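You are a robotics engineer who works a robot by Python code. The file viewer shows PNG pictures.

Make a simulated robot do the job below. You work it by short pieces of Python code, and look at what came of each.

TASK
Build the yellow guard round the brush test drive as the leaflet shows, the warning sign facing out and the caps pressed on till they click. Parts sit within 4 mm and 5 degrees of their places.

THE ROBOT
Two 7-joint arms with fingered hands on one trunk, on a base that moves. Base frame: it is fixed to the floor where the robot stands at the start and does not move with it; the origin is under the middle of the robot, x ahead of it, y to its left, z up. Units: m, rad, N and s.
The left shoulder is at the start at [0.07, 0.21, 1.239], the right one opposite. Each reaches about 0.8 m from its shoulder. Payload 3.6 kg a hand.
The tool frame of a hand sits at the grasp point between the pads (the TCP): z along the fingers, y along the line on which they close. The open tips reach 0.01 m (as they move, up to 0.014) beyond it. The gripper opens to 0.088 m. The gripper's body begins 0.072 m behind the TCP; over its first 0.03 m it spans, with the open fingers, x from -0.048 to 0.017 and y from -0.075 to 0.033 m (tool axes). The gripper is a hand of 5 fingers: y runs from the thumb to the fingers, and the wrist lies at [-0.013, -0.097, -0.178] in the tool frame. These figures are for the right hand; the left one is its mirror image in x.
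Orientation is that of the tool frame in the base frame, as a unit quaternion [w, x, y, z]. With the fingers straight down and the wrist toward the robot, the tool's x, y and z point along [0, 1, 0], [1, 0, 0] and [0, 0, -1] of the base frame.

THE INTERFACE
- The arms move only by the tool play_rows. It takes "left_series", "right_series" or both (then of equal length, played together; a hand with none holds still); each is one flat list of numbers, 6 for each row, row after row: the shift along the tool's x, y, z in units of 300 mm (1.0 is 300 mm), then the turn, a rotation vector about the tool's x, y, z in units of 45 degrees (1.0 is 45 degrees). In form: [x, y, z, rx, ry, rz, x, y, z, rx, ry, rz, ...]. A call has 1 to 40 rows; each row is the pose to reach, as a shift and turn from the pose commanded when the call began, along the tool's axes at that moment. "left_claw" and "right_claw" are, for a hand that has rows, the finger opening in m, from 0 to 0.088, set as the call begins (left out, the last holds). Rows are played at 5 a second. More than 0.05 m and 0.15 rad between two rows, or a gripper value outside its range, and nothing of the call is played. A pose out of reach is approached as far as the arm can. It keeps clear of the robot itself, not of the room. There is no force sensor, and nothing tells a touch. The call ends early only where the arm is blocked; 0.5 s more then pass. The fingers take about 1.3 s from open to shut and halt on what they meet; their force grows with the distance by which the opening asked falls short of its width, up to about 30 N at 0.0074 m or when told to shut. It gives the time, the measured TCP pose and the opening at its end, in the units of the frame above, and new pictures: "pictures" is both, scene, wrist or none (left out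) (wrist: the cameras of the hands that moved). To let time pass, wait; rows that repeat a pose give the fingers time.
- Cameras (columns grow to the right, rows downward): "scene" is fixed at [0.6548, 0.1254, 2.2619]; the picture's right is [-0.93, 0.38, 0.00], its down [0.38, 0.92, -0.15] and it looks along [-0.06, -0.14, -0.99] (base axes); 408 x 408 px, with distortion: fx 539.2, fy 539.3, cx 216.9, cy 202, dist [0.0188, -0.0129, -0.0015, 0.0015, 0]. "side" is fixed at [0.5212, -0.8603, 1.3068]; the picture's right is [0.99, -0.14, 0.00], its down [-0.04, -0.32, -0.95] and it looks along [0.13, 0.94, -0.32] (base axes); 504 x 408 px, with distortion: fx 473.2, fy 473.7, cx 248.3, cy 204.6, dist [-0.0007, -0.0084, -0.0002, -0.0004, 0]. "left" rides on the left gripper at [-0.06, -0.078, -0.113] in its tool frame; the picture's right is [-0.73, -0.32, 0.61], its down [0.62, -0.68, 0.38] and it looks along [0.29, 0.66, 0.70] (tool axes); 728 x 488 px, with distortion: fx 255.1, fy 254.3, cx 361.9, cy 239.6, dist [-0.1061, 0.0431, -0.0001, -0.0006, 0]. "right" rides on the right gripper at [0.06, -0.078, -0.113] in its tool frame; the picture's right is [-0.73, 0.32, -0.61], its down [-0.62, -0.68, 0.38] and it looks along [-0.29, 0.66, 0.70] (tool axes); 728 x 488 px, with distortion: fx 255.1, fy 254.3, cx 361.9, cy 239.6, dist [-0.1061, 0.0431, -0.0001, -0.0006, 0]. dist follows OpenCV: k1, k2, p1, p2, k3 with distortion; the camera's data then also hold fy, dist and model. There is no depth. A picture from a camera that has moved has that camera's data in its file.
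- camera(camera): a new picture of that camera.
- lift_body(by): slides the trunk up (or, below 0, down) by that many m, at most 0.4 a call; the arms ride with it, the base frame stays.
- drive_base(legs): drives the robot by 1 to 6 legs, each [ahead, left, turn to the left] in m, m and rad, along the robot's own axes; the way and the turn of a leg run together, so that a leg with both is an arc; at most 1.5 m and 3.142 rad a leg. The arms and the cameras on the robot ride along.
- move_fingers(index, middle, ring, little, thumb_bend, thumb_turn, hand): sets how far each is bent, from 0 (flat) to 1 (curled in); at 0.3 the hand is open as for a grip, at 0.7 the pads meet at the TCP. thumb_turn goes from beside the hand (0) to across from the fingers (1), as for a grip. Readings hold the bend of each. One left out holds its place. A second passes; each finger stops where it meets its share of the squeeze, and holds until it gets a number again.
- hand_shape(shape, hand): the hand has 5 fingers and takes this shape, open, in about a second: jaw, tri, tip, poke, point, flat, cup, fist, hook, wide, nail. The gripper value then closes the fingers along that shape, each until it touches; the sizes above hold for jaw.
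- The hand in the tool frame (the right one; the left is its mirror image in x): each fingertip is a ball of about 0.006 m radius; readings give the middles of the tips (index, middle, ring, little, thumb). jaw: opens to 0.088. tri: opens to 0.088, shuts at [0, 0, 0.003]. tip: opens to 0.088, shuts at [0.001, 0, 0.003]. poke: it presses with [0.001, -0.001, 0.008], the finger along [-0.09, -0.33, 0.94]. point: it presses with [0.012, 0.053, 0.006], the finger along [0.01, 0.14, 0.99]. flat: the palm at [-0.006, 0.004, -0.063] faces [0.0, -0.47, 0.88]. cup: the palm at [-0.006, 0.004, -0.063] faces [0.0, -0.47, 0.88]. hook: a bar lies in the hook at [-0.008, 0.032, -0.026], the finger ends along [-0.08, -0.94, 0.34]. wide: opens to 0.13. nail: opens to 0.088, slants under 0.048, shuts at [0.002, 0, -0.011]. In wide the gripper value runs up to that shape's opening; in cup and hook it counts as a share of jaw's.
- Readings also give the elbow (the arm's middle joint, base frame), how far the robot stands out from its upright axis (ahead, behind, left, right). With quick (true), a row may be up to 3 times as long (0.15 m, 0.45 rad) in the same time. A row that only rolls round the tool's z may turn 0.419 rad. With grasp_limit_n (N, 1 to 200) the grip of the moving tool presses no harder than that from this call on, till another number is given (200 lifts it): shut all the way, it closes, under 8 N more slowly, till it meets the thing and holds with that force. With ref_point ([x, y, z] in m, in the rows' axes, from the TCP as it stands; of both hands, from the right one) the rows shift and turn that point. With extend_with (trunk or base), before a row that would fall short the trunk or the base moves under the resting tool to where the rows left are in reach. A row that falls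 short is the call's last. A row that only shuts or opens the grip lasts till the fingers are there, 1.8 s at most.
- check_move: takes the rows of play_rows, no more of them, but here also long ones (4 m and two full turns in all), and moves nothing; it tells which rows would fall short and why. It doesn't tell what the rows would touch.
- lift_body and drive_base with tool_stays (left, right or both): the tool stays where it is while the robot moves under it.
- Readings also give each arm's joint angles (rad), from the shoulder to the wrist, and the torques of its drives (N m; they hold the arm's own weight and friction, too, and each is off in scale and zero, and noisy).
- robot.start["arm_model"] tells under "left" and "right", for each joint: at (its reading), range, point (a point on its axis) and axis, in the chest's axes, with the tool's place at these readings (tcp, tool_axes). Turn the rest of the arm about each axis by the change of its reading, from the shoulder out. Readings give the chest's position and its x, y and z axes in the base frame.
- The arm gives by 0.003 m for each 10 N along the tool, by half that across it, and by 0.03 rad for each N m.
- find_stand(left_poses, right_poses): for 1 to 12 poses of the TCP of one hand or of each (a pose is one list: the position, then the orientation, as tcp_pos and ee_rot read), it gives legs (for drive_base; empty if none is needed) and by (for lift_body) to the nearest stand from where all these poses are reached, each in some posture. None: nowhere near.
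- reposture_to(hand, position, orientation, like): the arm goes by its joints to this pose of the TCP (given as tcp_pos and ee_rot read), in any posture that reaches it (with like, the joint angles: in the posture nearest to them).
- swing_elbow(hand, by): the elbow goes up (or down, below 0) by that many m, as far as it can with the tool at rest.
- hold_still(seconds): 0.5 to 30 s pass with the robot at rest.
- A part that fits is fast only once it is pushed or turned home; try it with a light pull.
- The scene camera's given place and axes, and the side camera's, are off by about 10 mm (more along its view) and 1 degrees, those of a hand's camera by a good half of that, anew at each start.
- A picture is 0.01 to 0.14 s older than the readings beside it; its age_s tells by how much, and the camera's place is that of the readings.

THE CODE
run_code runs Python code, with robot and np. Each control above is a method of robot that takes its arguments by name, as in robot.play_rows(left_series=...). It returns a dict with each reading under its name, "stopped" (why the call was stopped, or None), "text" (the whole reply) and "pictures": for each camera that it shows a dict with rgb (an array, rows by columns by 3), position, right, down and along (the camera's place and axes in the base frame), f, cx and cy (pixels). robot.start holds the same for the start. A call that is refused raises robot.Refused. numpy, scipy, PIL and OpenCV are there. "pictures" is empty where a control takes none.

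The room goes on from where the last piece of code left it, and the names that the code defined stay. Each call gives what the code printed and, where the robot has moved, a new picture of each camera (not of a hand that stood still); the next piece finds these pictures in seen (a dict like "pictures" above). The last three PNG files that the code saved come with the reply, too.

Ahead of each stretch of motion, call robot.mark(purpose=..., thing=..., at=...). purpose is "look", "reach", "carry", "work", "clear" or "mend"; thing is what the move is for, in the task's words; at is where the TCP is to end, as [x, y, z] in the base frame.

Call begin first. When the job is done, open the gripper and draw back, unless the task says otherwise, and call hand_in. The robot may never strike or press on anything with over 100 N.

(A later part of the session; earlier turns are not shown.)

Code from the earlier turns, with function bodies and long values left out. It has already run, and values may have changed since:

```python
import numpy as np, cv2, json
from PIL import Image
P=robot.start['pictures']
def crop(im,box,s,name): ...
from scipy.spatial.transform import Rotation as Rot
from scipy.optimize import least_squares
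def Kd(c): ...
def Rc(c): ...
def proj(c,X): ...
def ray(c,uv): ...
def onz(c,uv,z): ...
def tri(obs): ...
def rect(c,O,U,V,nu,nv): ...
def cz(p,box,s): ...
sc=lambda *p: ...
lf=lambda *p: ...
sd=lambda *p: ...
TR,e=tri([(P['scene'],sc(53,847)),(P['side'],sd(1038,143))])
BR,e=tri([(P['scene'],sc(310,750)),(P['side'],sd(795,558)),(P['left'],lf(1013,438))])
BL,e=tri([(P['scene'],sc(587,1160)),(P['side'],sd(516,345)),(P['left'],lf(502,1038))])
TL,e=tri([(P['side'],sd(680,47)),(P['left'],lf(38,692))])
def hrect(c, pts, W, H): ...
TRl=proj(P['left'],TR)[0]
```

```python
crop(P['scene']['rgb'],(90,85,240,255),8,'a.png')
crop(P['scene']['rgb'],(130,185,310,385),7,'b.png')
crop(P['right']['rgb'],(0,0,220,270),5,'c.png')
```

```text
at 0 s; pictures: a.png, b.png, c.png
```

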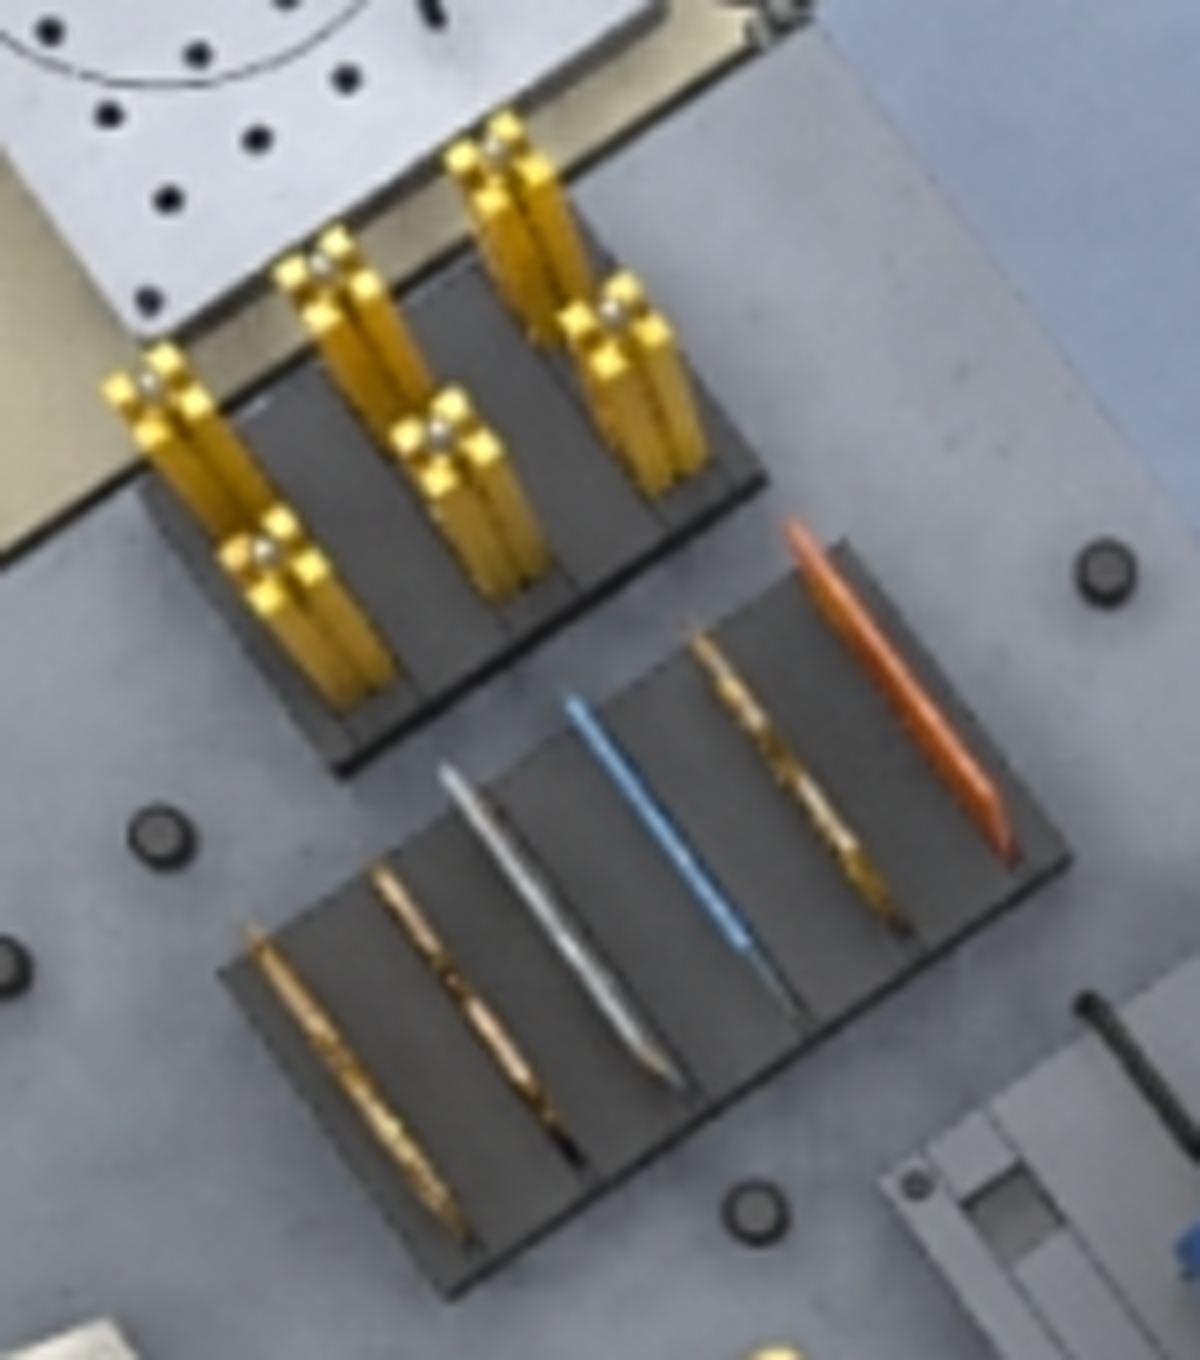

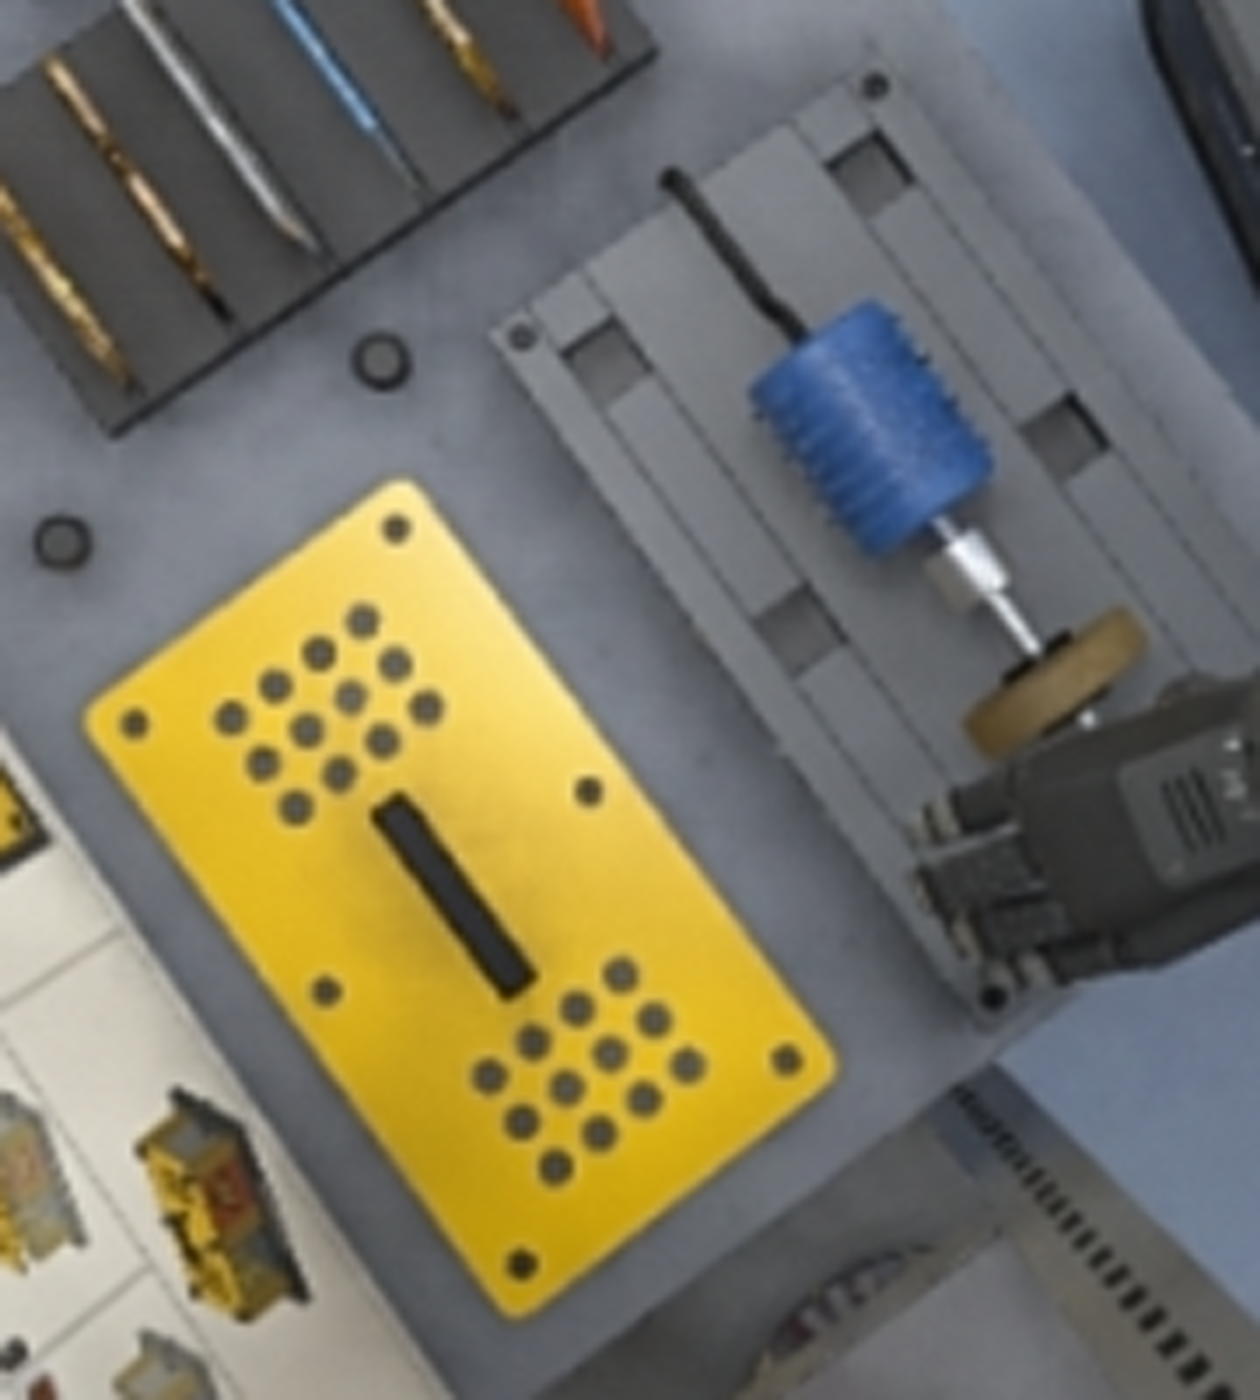

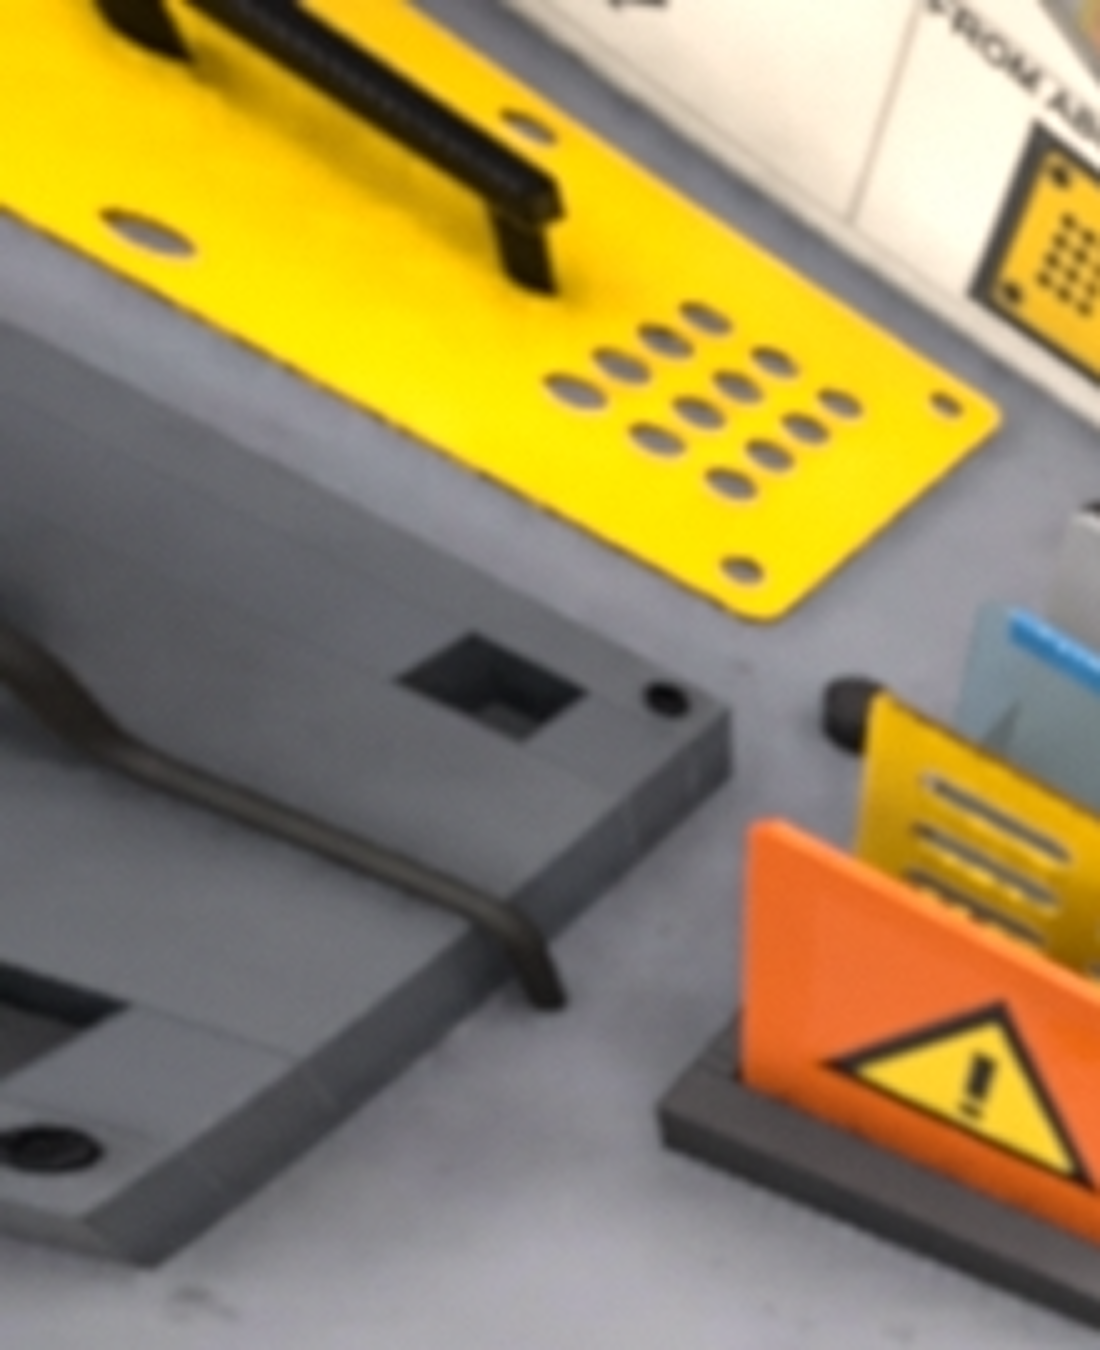

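```python
crop(P['side']['rgb'],(225,205,405,408),7,'a.png')
crop(P['side']['rgb'],(120,180,300,350),7,'b.png')
crop(P['right']['rgb'],(300,180,520,420),5,'c.png')
```

```text
at 0 s; pictures: a.png, b.png, c.png
```

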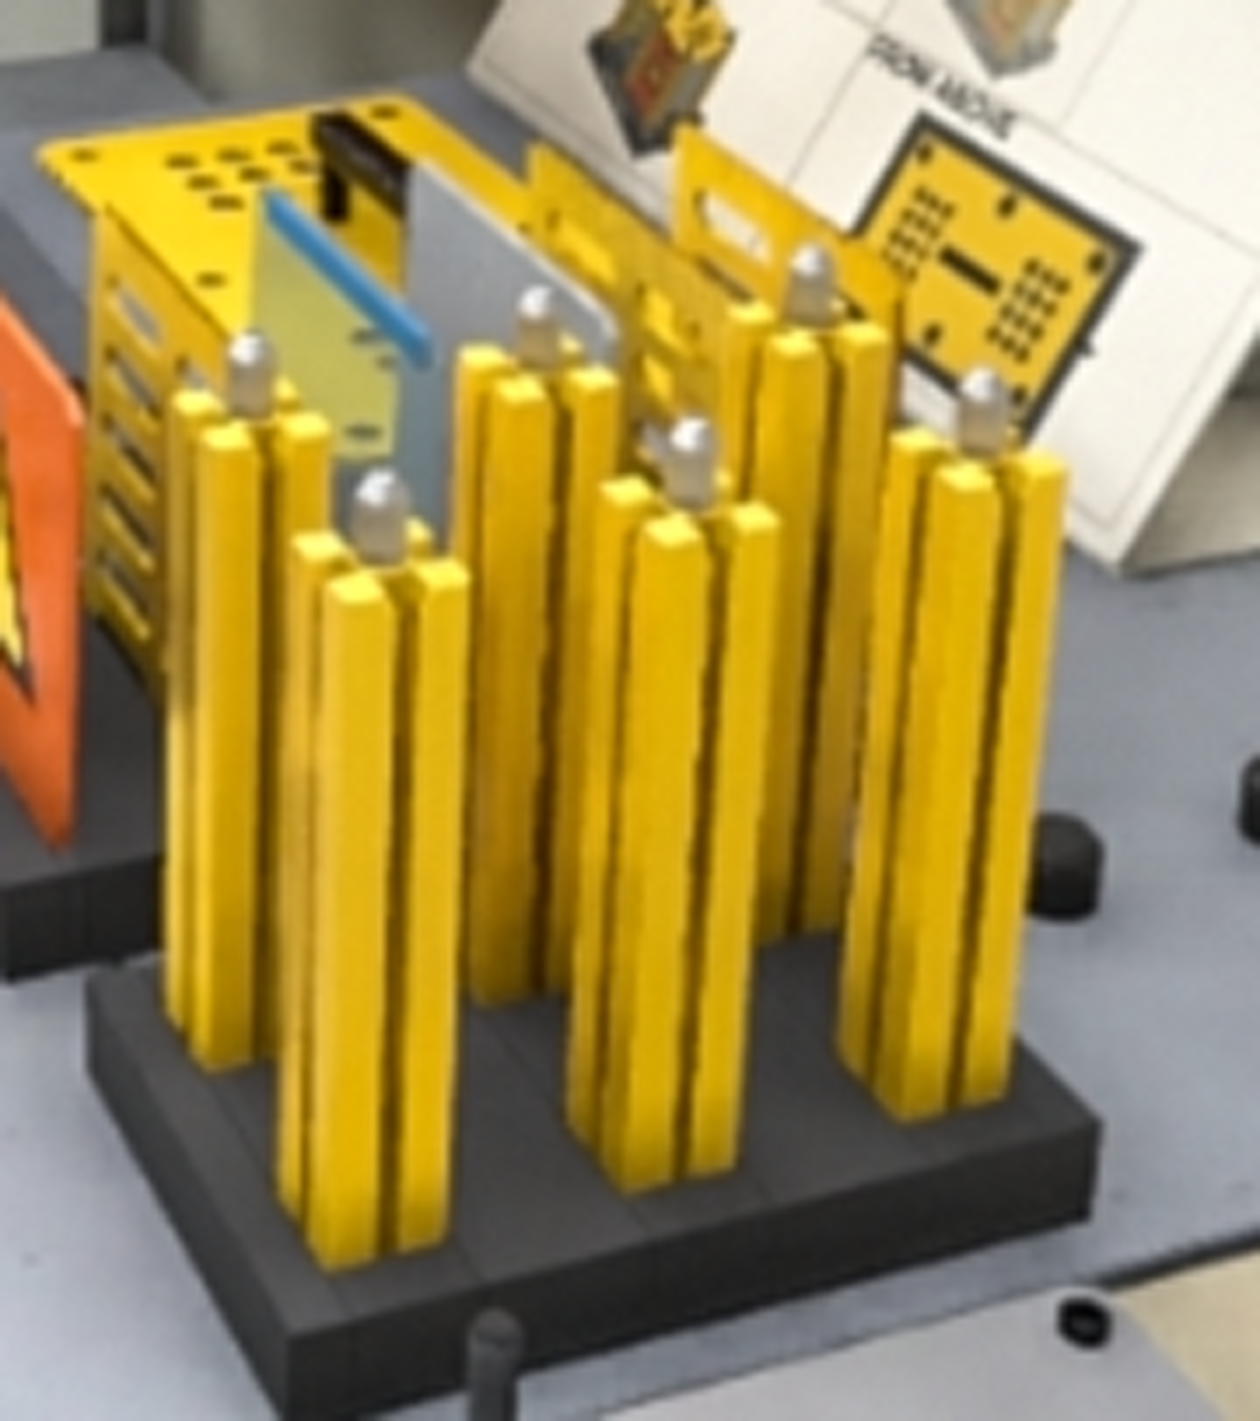

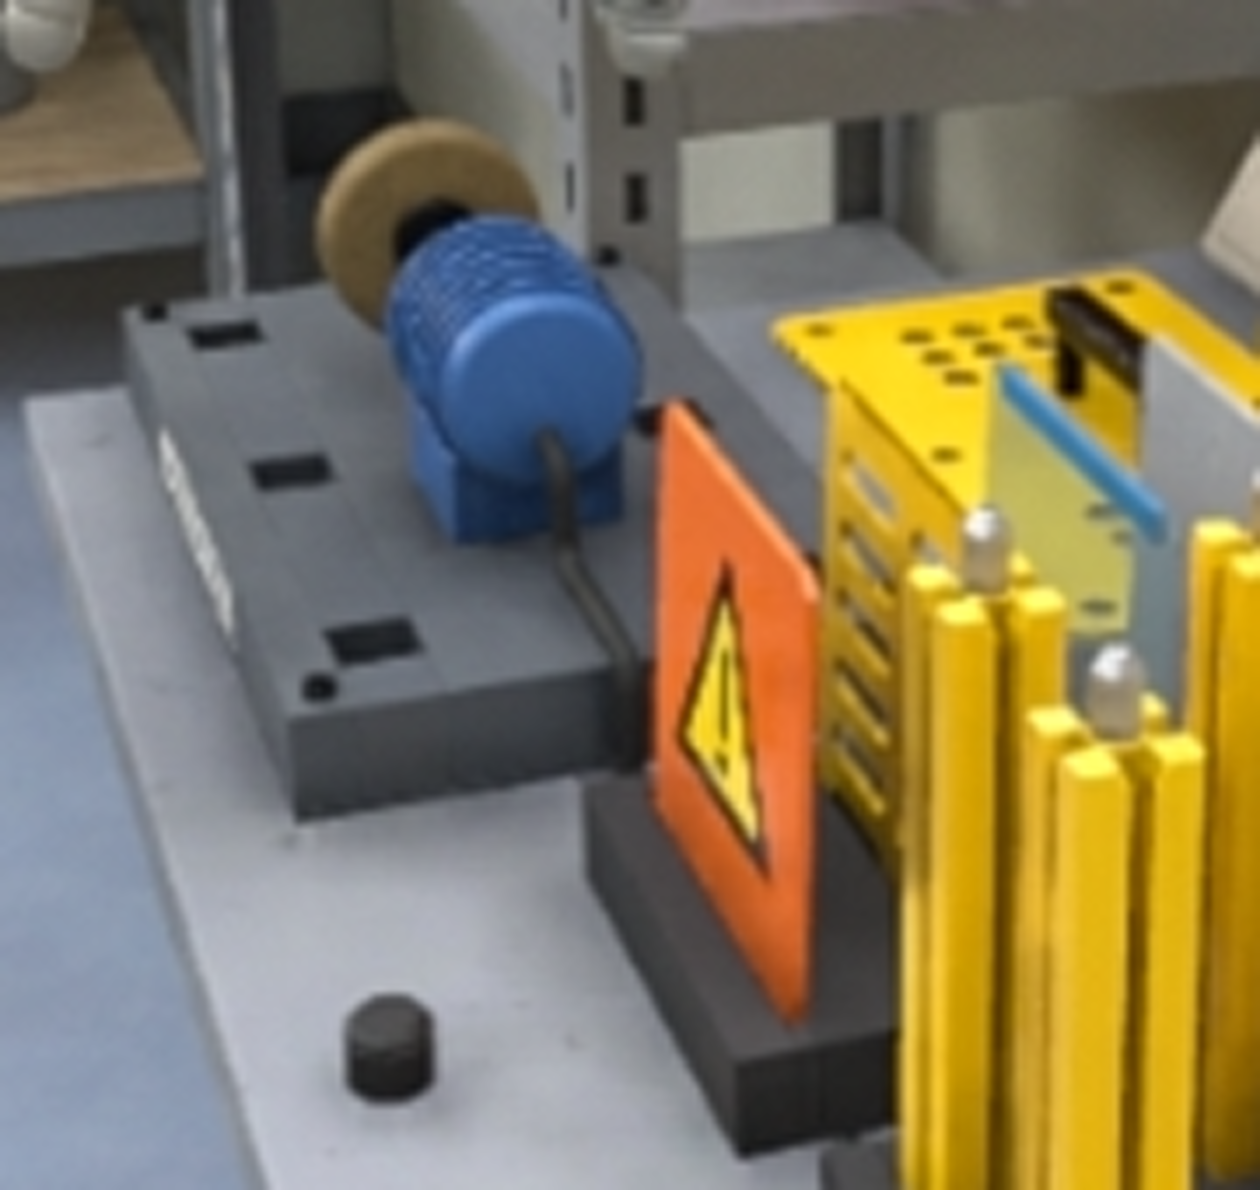

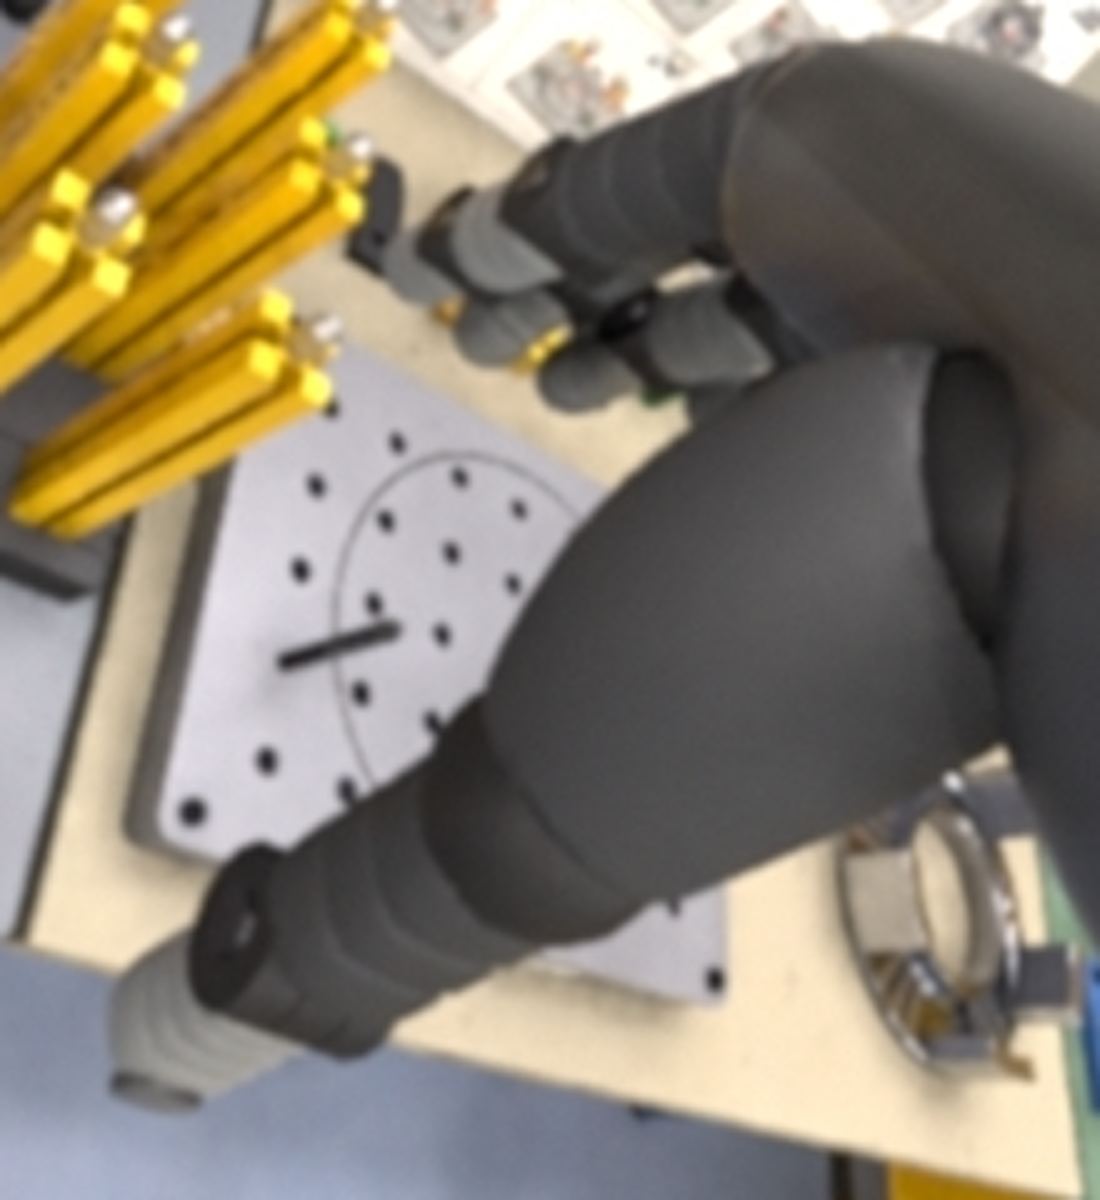

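```python
def qR(q): return Rot.from_quat([q[1],q[2],q[3],q[0]]).as_matrix()
def Rq(R): 
    q=Rot.from_matrix(R).as_quat(); return [q[3],q[0],q[1],q[2]]
def Rz(a): c,s=np.cos(a),np.sin(a); return np.array([[c,-s,0],[s,c,0],[0,0,1.]])
VIEWS={}; OBS=[]
def addview(name,cam,pic,r=None):
    VIEWS[name]=dict(cam=cam,pic=pic)
    if r is not None and cam in('left','right'):
        VIEWS[name]['p']=np.array(r[cam+'_tcp_pos']); VIEWS[name]['R']=qR(r[cam+'_ee_rot'])
for k in P: addview(k+'0',k,P[k],robot.start)
def ob(view,box,s,d,sig=0.5):
    for k,p in d.items(): OBS.append((view,k,cz(p,box,s),sig))
PAR={}  # name -> [value, prior, sigma]
def par(n,v,s=1.): 
    if n not in PAR: PAR[n]=[v,v,s]
for cam,(st,sr) in dict(scene=(.01,.017),side=(.01,.017),left=(.004,.008),right=(.004,.008)).items():
    for i in range(3): par(f'{cam}_t{i}',0,st); par(f'{cam}_r{i}',0,sr)
for n,v in dict(bx=.49,by=.12,ba=.2,bz=.885,pa=.125,pb=.13,ss=.026,scu=.09,scv=.15,scz=.002,beu=.1,bev=.16,tz=.857,
   lx=.70,ly=.19,la=.2,lz=.86,vu=.022,vv=.022,v0=.062,
   qx=.6,qy=-.27,qa=.2,qz=.88,qu=.07,qv=.07,qeu=.09,qev=.06,ph=1.01,pc=.009,sh=.015,
   rx=.6,ry=-.1,ra=.2,rz=.88,reu=.12,rev=.06,ch=.016).items(): par(n,v)
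for i,(x,y) in enumerate([(.42,-.14),(.63,0),(.77,0.03),(.77,-.22),(.85,-.2),(.93,-.2)]): par(f'c{i+1}x',x); par(f'c{i+1}y',y)
for a in 'nmf':
    for b in 'rl':
        par(f'p{a}{b}x',0,.001); par(f'p{a}{b}y',0,.001); par(f'p{a}{b}a',0,.02)
SG={'+':1,'-':-1,'n':-1,'f':1,'m':0,'r':-1,'l':1}
def loc(g,o,u,v,z):
    a=g[o+'a']; c,s=np.cos(a),np.sin(a)
    return np.array([g[o+'x']+c*u-s*v,g[o+'y']+s*u+c*v,z])
def point(g,k):
    t=k.split('_')
    if t[0]=='lid': return loc(g,'l',SG[t[1][0]]*g['pb']/2,SG[t[1][1]]*g['pa'],g['lz'])
    if t[0]=='vent': return loc(g,'l',(int(t[1][2])-1.5)*g['vu'],SG[t[1][0]]*(g['v0']+int(t[1][1])*g['vv']),g['lz'])
    if t[0]=='scr': return loc(g,'b',SG[t[1][0]]*g['scu'],SG[t[1][1]]*g['scv'],g['bz']+g['scz'])
    if t[0]=='bc': return loc(g,'b',SG[t[1][0]]*g['beu'],SG[t[1][1]]*g['bev'],g['bz'] if t[2]=='t' else g['tz'])
    if t[0]=='so': return loc(g,'b',SG[t[1][0]]*g['pb']/2+SG[t[2][0]]*g['ss']/2,SG[t[1][1]]*g['pa']+SG[t[2][1]]*g['ss']/2,g['bz'])
    if t[0]=='qc': return loc(g,'q',SG[t[1][0]]*g['qeu'],SG[t[1][1]]*g['qev'],g['qz'] if t[2]=='t' else g['tz'])
    if t[0]=='rc': return loc(g,'r',SG[t[1][0]]*g['reu'],SG[t[1][1]]*g['rev'],g['rz'] if t[2]=='t' else g['tz'])
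    if t[0]=='cap': return np.array([g[f'c{t[1]}x'],g[f'c{t[1]}y'],g['tz']+g['ch']])
    if t[0]=='po':
        n='p'+t[1]
        X=loc(g,'q',SG[t[1][0]]*g['qu']+g[n+'x'],SG[t[1][1]]*g['qv']/2+g[n+'y'],g['ph'])
        if t[2]=='s': return X+[0,0,g['sh']]
        if t[2]=='c': return X
        return X+Rz(g['qa']+g[n+'a'])@np.array([SG[t[2][0]]*g['pc'],SG[t[2][1]]*g['pc'],0])
    if t[0]=='free': return np.array([g[k+'x'],g[k+'y'],g[k+'z']])
    return EXTRA[t[0]](g,t)
EXTRA={}
def corr(g,cam,pic,vn=None):
    R=Rc(pic); c=dict(pic)
    t=np.array([g[f'{cam}_t{i}'] for i in range(3)]); r=np.array([g[f'{cam}_r{i}'] for i in range(3)])
    if vn is not None and f'{vn}_t0' in g:
        t=t+[g[f'{vn}_t{i}'] for i in range(3)]; r=r+[g[f'{vn}_r{i}'] for i in range(3)]
    c['position']=np.array(pic['position'])+R@t
    R2=R@Rot.from_rotvec(r).as_matrix()
    c['right'],c['down'],c['along']=R2.T
    return c
def G(): return {k:v[0] for k,v in PAR.items()}
def CV(vn): return corr(G(),VIEWS[vn]['cam'],VIEWS[vn]['pic'],vn)
def solve(show=1.5):
    names=list(PAR); x0=np.array([PAR[n][0] for n in names],float); pr=np.array([PAR[n][1] for n in names]); sg=np.array([PAR[n][2] for n in names])
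    byv={}
    for o in OBS: byv.setdefault(o[0],[]).append(o)
    keys=set(o[1] for o in OBS)
    def res(x,raw=False):
        g=dict(zip(names,x)); out=[]; pts={k:point(g,k) for k in keys}
        for vn,os_ in byv.items():
            c=corr(g,VIEWS[vn]['cam'],VIEWS[vn]['pic'],vn)
            e=proj(c,[pts[o[1]] for o in os_])-np.array([o[2] for o in os_])
            if raw: out+= [(vn,o[1],ee) for o,ee in zip(os_,e)]
            else:
                e=e/np.array([o[3] for o in os_])[:,None]
                n=np.linalg.norm(e,axis=1)[:,None]; out.append((e/(1+(n/2.5)**2)**.25).ravel())
        if raw: return out
        return np.concatenate(out+[(x-pr)/sg])
    s=least_squares(res,x0,x_scale=np.minimum(sg,.01),method='lm',max_nfev=len(x0)*30)
    C=np.linalg.inv(s.jac.T@s.jac); global SD; SD=dict(zip(names,np.sqrt(np.diag(C))))
    for n,v in zip(names,s.x): PAR[n][0]=v
    rr=res(s.x,True)
    for vn in byv: print(vn,'rms',np.round(np.sqrt(np.mean([e@e for v,k,e in rr if v==vn])),2),end='; ')
    print()
    for v,k,e in rr:
        if np.linalg.norm(e)>show: print('  big',v,k,np.round(e,1))
def pr(*ns):
    for n in ns: print(f"{n}={PAR[n][0]:.4f}±{SD[n]:.4f}",end='  ')
    print()
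def four(pre,pts,order=('--','-+','++','+-')): return {f'{pre}_{o}':p for o,p in zip(order,pts) if p}
def vents(side,rows): return {f'vent_{side}{i}{j}':p for i,row in rows.items() for j,p in enumerate(row) if p}
B=((90,85),8)
d={}
d|=four('po_nr',[(505,128),(536,168),(492,200),(461,158)]);d|=four('po_nl',[(623,289),(652,328),(608,360),(577,319)])
d|=four('po_mr',[(335,243),(365,284),(320,316),(291,273)]);d|=four('po_ml',[(452,402),(483,444),(438,478),(407,436)])
d|=four('po_fr',[(163,360),(194,401),(150,432),(118,391)]);d|=four('po_fl',[(281,523),(312,565),(265,597),(235,555)])
d|={'cap_1':(1107,571),'cap_2':(756,1212),'cap_4':(159,836)}
ob('scene0',*B,d,.3)
ob('scene0',*B,{'rc_nr_t':(843,538),'rc_nl_t':(1071,853),'rc_fl_t':(449,1294),'rc_fr_t':(218,972),'qc_nl_t':(765,472),'qc_fl_t':(340,768),'qc_fr_t':(138,490)},.7)
ob('scene0',(0,0),3,{'cap_5':(267,616),'cap_6':(190,644)},.6)
B=((130,185),7)
d={'lid_nr':(396,528),'lid_fr':(134,723),'lid_nm':(589,791),'lid_fm':(326,991),'lid_nl':(787,1059),'lid_fl':(521,1265),'scr_nr':(875,85),'scr_fr':(523,337),'scr_fl':(993,997),'cap_3':(62,542)}
d|=vents('r',{2:[(363,621),(319,653),(275,686),(231,718)],1:[(395,664),(351,697),(307,730),(263,763)],0:[(427,707),(383,741),(339,774),(295,807)]})
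d|=vents('l',{0:[(621,975),(577,1009),(533,1043),(489,1077)],1:[(654,1019),(610,1054),(566,1088),(522,1122)],2:[(688,1065),(644,1099),(599,1134),(555,1168)]})
ob('scene0',*B,d,.3)
d=four('so_nr',[(873,129),(915,181),(866,219),(826,165)])|four('so_fr',[(613,317),(653,367),(603,405),(562,354)])|four('so_nm',[(1072,393),(1112,446),(1063,483),(1023,429)])|four('so_fm',[(805,585),(847,639),(797,676),(756,622)])
ob('scene0',*B,d,.5)
B=((410,160),4)
d={'lid_fr':(201,49),'lid_nr':(413,144),'lid_fm':(48,233),'lid_nm':(228,360),'lid_nl':(47,567),'scr_fr':(645,132),'scr_fl':(93,724),'scr_nl':(468,1176),'cap_2':(570,60)}
d|=vents('r',{2:[(324,151),(288,133),(254,117),(221,102)],1:[(295,186),(259,168),(226,150),(194,134)],0:[(265,221),(231,202),(198,183),(168,165)]})
d|=four('so_fr',[(714,205),(663,261),(595,226),(645,173)])|four('so_fm',[(467,473),(416,527),(360,484),(408,433)])|four('so_fl',[(225,722),(179,770),(134,721),(180,674)])
d|=four('so_nr',[None,(1240,503),(1067,440),(1160,369)])|four('so_nm',[(886,765),(808,829),(705,751),(777,688)])|four('so_nl',[(542,1057),(478,1113),(403,1027),(466,974)])
ob('left0',*B,d,.5)
ob('left0',(468,0),5,{'cap_3':(107,720),'cap_6':(271,262),'rc_fl_t':(219,683),'rc_fl_b':(233,730),'rc_nl_b':(1253,1008)},.8)
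B=((0,0),5)
d={'lid_nm':(148,233),'lid_fm':(528,127),'lid_fr':(946,404),'lid_nr':(742,570),'scr_fr':(665,697),'scr_nr':(50,1148)}
d|=vents('r',{2:[(731,483),(770,455),(806,429),(840,405)],1:[(657,438),(700,412),(738,386),(774,362)],0:[(576,391),(621,365),(665,341),(706,318)]})
d|=four('so_fr',[(523,743),(396,680),(472,632),(589,691)])|{'so_nr_+-':(134,1004)}
ob('right0',*B,d,.5)
ob('right0',*B,{'rc_nl_t':(660,1106),'rc_nl_b':(663,1143),'bc_nr_t':(88,1220),'bc_nr_b':(152,1270),'bc_fr_t':(730,708),'bc_fr_b':(733,772)},1.)
B=((120,70),5)
d={'cap_1':(207,1116),'cap_4':(925,540),'cap_5':(961,435),'cap_6':(1034,370)}
o3=('++','-+','--')
d|=four('po_nl',[(968,742),(951,795),(1010,828)],o3)|four('po_ml',[(1032,570),(1016,607),(1068,640)],o3)|four('po_fl',[(1083,428),(1070,461),(1117,492)],o3)
d|=four('po_nr',[(1175,859),(1163,911),(1215,938)],o3)|four('po_mr',[(1212,682),(1204,724),(1248,753)],o3)|four('po_fr',[(1244,546),(1237,576),(1276,603)],o3)
ob('right0',*B,d,.5)
ob('right0',*B,{'rc_nr_t':(548,972),'rc_nr_b':(536,994),'qc_nl_b':(660,1022),'qc_nr_b':(975,1153),'qc_fl_t':(860,601)},1.)
B=((225,205),7); o3=('-+','--','+-')
d=four('po_nr',[(315,545),(356,588),(441,572)],o3)|four('po_nl',[(192,402),(226,437),(304,423)],o3)|four('po_mr',[(625,491),(672,531),(752,516)],o3)|four('po_ml',[(481,358),(520,389),(594,378)],o3)|four('po_fr',[(915,440),(966,478),(1040,464)],o3)|four('po_fl',[(751,313),(795,345),(862,333)],o3)
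d|={'po_nr_s':(381,466),'po_nl_s':(251,330),'po_mr_s':(691,416),'po_ml_s':(540,284),'po_fr_s':(986,365),'po_fl_s':(814,243),'lid_nl':(85,155),'lid_fl':(385,111),'lid_nm':(210,279),'lid_nr':(364,432)}
d|={'qc_nr_t':(288,1337),'qc_fr_t':(1102,1118),'qc_nl_t':(85,985),'qc_fr_b':(1090,1217),'qc_nl_b':(88,1075)}
ob('side0',*B,d,.4)
B=((120,180),7)
d={'scr_nl':(153,312),'scr_nr':(320,686),'scr_fl':(608,256),'bc_nr_t':(292,716),'bc_nr_b':(298,820),'bc_nl_t':(122,312),'cap_1':(389,1020),'rc_nr_t':(738,1064),'rc_nr_b':(742,1158),'rc_nl_t':(583,785),'rc_nl_b':(586,880)}
d|=four('so_nr',[(338,666),(322,628),(407,617),(424,653)])|four('so_nm',[(260,490),(247,462),(323,454),(336,480)])|four('so_nl',[(196,349),(186,328),(254,320),(265,341)])
ob('side0',*B,d,.5)
ob('side0',(120,100),3,{'cap_5':(866,646),'cap_6':(989,640)},.7)
solve()
pr(*[n for n in PAR if not n.startswith('p') or len(n)==2])
pr(*[n for n in PAR if n.startswith('p') and len(n)>2])
```

```text
scene0 rms 0.32; left0 rms 0.43; right0 rms 0.55; side0 rms 0.36; 
  big right0 qc_nr_b [-1.9  0.2]
scene_t0=0.0074±0.0053  scene_r0=0.0089±0.0041  scene_t1=-0.0097±0.0059  scene_r1=-0.0061±0.0036  scene_t2=-0.0039±0.0073  scene_r2=0.0088±0.0045  side_t0=0.0005±0.0045  side_r0=-0.0033±0.0015  side_t1=0.0049±0.0035  side_r1=-0.0030±0.0044  side_t2=0.0008±0.0057  side_r2=-0.0054±0.0019  left_t0=-0.0001±0.0029  left_r0=-0.0072±0.0035  left_t1=-0.0030±0.0031  left_r1=-0.0020±0.0034  left_t2=0.0027±0.0029  left_r2=-0.0003±0.0037  right_t0=-0.0018±0.0027  right_r0=-0.0034±0.0031  right_t1=0.0001±0.0029  right_r1=-0.0065±0.0027  right_t2=-0.0025±0.0028  right_r2=0.0012±0.0035  bx=0.5199±0.0029  by=0.0990±0.0032  ba=0.2246±0.0046  bz=0.8844±0.0042  pa=0.1201±0.0009  pb=0.1203±0.0009  ss=0.0240±0.0002  scu=0.0801±0.0006  scv=0.1452±0.0011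  scz=0.0025±0.0005  beu=0.0897±0.0008  bev=0.1550±0.0012  tz=0.8526±0.0044  lx=0.7301±0.0036  ly=0.1511±0.0036  la=0.2449±0.0047  lz=0.8568±0.0044  vu=0.0201±0.0002  vv=0.0201±0.0002  v0=0.0600±0.0005  qx=0.6835±0.0033  qy=-0.3027±0.0032  qa=0.2269±0.0055  qz=0.8756±0.0042  qu=0.0623±0.0007  qv=0.0621±0.0010  qeu=0.0877±0.0007  qev=0.0567±0.0005  ph=1.0164±0.0035  pc=0.0082±0.0001  sh=0.0180±0.0003  rx=0.6776±0.0032  ry=-0.1424±0.0030  ra=0.2256±0.0055  rz=0.8779±0.0043  reu=0.1244±0.0010  rev=0.0647±0.0006  ch=0.0144±0.0008  c1x=0.4928±0.0028  c1y=-0.1918±0.0029  c2x=0.6816±0.0033  c2y=-0.0392±0.0031  c3x=0.8161±0.0039  c3y=-0.0227±0.0034  c4x=0.8162±0.0039  c4y=-0.2305±0.0034  c5x=0.8815±0.0042  c5y=-0.2110±0.0036  c6x=0.9532±0.0046  c6y=-0.2142±0.0037  
pnrx=-0.0001±0.0006  pnry=0.0006±0.0006  pnra=0.0096±0.0145  pnlx=0.0000±0.0006  pnly=0.0005±0.0006  pnla=0.0062±0.0145  pmrx=-0.0000±0.0004  pmry=0.0004±0.0006  pmra=0.0020±0.0149  pmlx=-0.0000±0.0004  pmly=0.0002±0.0006  pmla=0.0055±0.0150  pfrx=-0.0001±0.0006  pfry=0.0000±0.0006  pfra=0.0060±0.0152  pflx=0.0000±0.0006  pfly=0.0003±0.0006  pfla=0.0024±0.0152
at 0 s; pictures: none, as the robot has not moved
```

```python
import time
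for n,v in dict(pa=.12,pb=.12,vu=.02,vv=.02,v0=.06).items(): PAR[n]=[v,v,.0001]
solve()
g=G(); C={k:CV(k+'0') for k in P}
def inl(o,X): 
    g=G(); return Rz(-g[o+'a'])@(np.array(X)-[g[o+'x'],g[o+'y'],g['tz']])
ra=lambda *p:cz(p,(120,70),5); sa=lambda *p:cz(p,(225,205),7); sb=lambda *p:cz(p,(120,180),7); lc=lambda *p:cz(p,(468,0),5); sA=lambda *p:cz(p,(90,85),8); sB=lambda *p:cz(p,(130,185),7)
for n,o in {'signL':[('right',ra(160,468)),('side',sb(673,398)),('scene',sA(990,800))],'signR':[('right',ra(650,722)),('side',sb(812,588)),('scene',sA(789,520))],
 'm1L':[('right',ra(278,343)),('side',sb(835,378)),('left',lc(1062,462))],'m1R':[('right',ra(722,597)),('scene',sA(692,625))],
 'winL':[('right',ra(380,252)),('left',lc(738,470))],'stripL':[('right',ra(412,264)),('left',lc(772,433)),('side',sa(270,192))],'stripR':[('right',ra(758,470)),('side',sa(428,345)),('scene',sA(568,698))],
 'gL':[('right',ra(478,162)),('left',lc(522,450)),('side',sa(415,158))],'gR':[('right',ra(836,392)),('left',lc(945,8)),('scene',sA(443,765))],
 'm2L':[('right',ra(528,100)),('left',lc(385,437)),('side',sa(533,143))],'m2R':[('right',ra(872,325)),('left',lc(737,50)),('scene',sA(378,868))],
 'm3L':[('right',ra(597,45)),('left',lc(236,424)),('side',sa(680,123))],'m3R':[('right',ra(915,255)),('left',lc(526,90)),('scene',sA(250,928))]}.items():
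    X,e=tri([(C[a],b) for a,b in o]); print(n,X,inl('r',X),e)
for n,o in {'hL':[('side',sa(328,113)),('scene',sB(522,989)),('left',cz((50,325),(410,160),4))],'hR':[('right',cz((545,190),(0,0),5)),('scene',sB(388,801)),('left',cz((160,190),(410,160),4))]}.items():
    X,e=tri([(C[a],b) for a,b in o]); print(n,X,inl('l',X),e)
# top-down rectified views
def top(c,z,o='b',U=(.55,-.25),V=(.45,-.55),s=1200):
    g=G(); O=loc(g,o,U[0],V[0],z)
    return rect(c,O,loc(g,o,U[0],V[1],z)-O,loc(g,o,U[1],V[0],z)-O,int((V[0]-V[1])*s),int((U[0]-U[1])*s))
Image.fromarray(top(C['scene'],g['tz'])).save('a.png')
crop(P['side']['rgb'],(0,0,360,260),4,'b.png')
crop(P['left']['rgb'],(100,260,520,488),3,'c.png')
```

```text
scene0 rms 0.31; left0 rms 0.43; right0 rms 0.56; side0 rms 0.36; 
  big right0 qc_nr_b [-1.9  0.2]
signL [ 0.5659 -0.1134  0.9871] [-0.1019  0.0532  0.1338] [array([ 0.5, -0.3]), array([-0.2,  0.1]), array([0.1, 0. ])]
signR [ 0.5893 -0.2174  0.9859] [-0.1024 -0.0534  0.1326] [array([0.1, 0.7]), array([ 0.1, -0.4]), array([-0.1,  0.2])]
m1L [ 0.6072 -0.1035  0.9873] [-0.0594  0.0537  0.1339] [array([0.8, 0.4]), array([ 0. , -0.5]), array([-0.3,  1.1])]
m1R [ 0.6306 -0.2038  0.9837] [-0.0591 -0.0494  0.1304] [array([-3.8, -0.8]), array([-1.4, -1.3])]
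winL [ 0.6491 -0.0934  0.9852] [-0.0164  0.054   0.1318] [array([ 0.7, -0.6]), array([0.6, 0.8])]
stripL [ 0.6506 -0.1008  0.9866] [-0.0166  0.0465  0.1333] [array([ 0.5, -0. ]), array([0.4, 0.8]), array([ 0.1, -0.3])]
stripR [ 0.6719 -0.1918  0.9858] [-0.0161 -0.0469  0.1324] [array([0.3, 1. ]), array([ 0.2, -0.6]), array([0.1, 0.3])]
gL [ 0.6912 -0.0846  0.9869] [0.0266 0.0532 0.1335] [array([-0.3, -0.2]), array([ 0.5, -0. ]), array([0.3, 0. ])]
gR [ 0.7149 -0.188   0.9861] [ 0.0266 -0.0528  0.1327] [array([-0.7,  0.3]), array([ 0.6, -1.2]), array([-0.2,  0.1])]
m2L [ 0.7234 -0.076   0.9867] [0.0599 0.0544 0.1334] [array([0.9, 0.3]), array([-0.2,  0.8]), array([-0.2, -0.3])]
m2R [ 0.7444 -0.1746  0.9887] [ 0.0584 -0.0464  0.1354] [array([-3.9, -2.1]), array([-4.4,  3.7]), array([-1.6, -3.4])]
m3L [ 0.7654 -0.0666  0.9855] [0.103  0.0542 0.1322] [array([ 0.9, -0.8]), array([0.3, 0.7]), array([-0.3,  0.3])]
m3R [ 0.7868 -0.1683  0.9882] [ 0.1011 -0.0498  0.1348] [array([-2.2, -0.9]), array([-1.4,  1.2]), array([-1. , -1.7])]
hL [0.7191 0.1882 0.8937] [-0.0011  0.0389  0.0404] [array([-0. ,  0.2]), array([-0.2, -0.8]), array([-1.2,  0.5])]
hR [0.7392 0.1112 0.8929] [-0.0002 -0.0407  0.0396] [array([-1.2, -0.2]), array([-0.3,  0.2]), array([ 0.2, -0.4])]
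at 0 s; pictures: a.png, b.png, c.png
```

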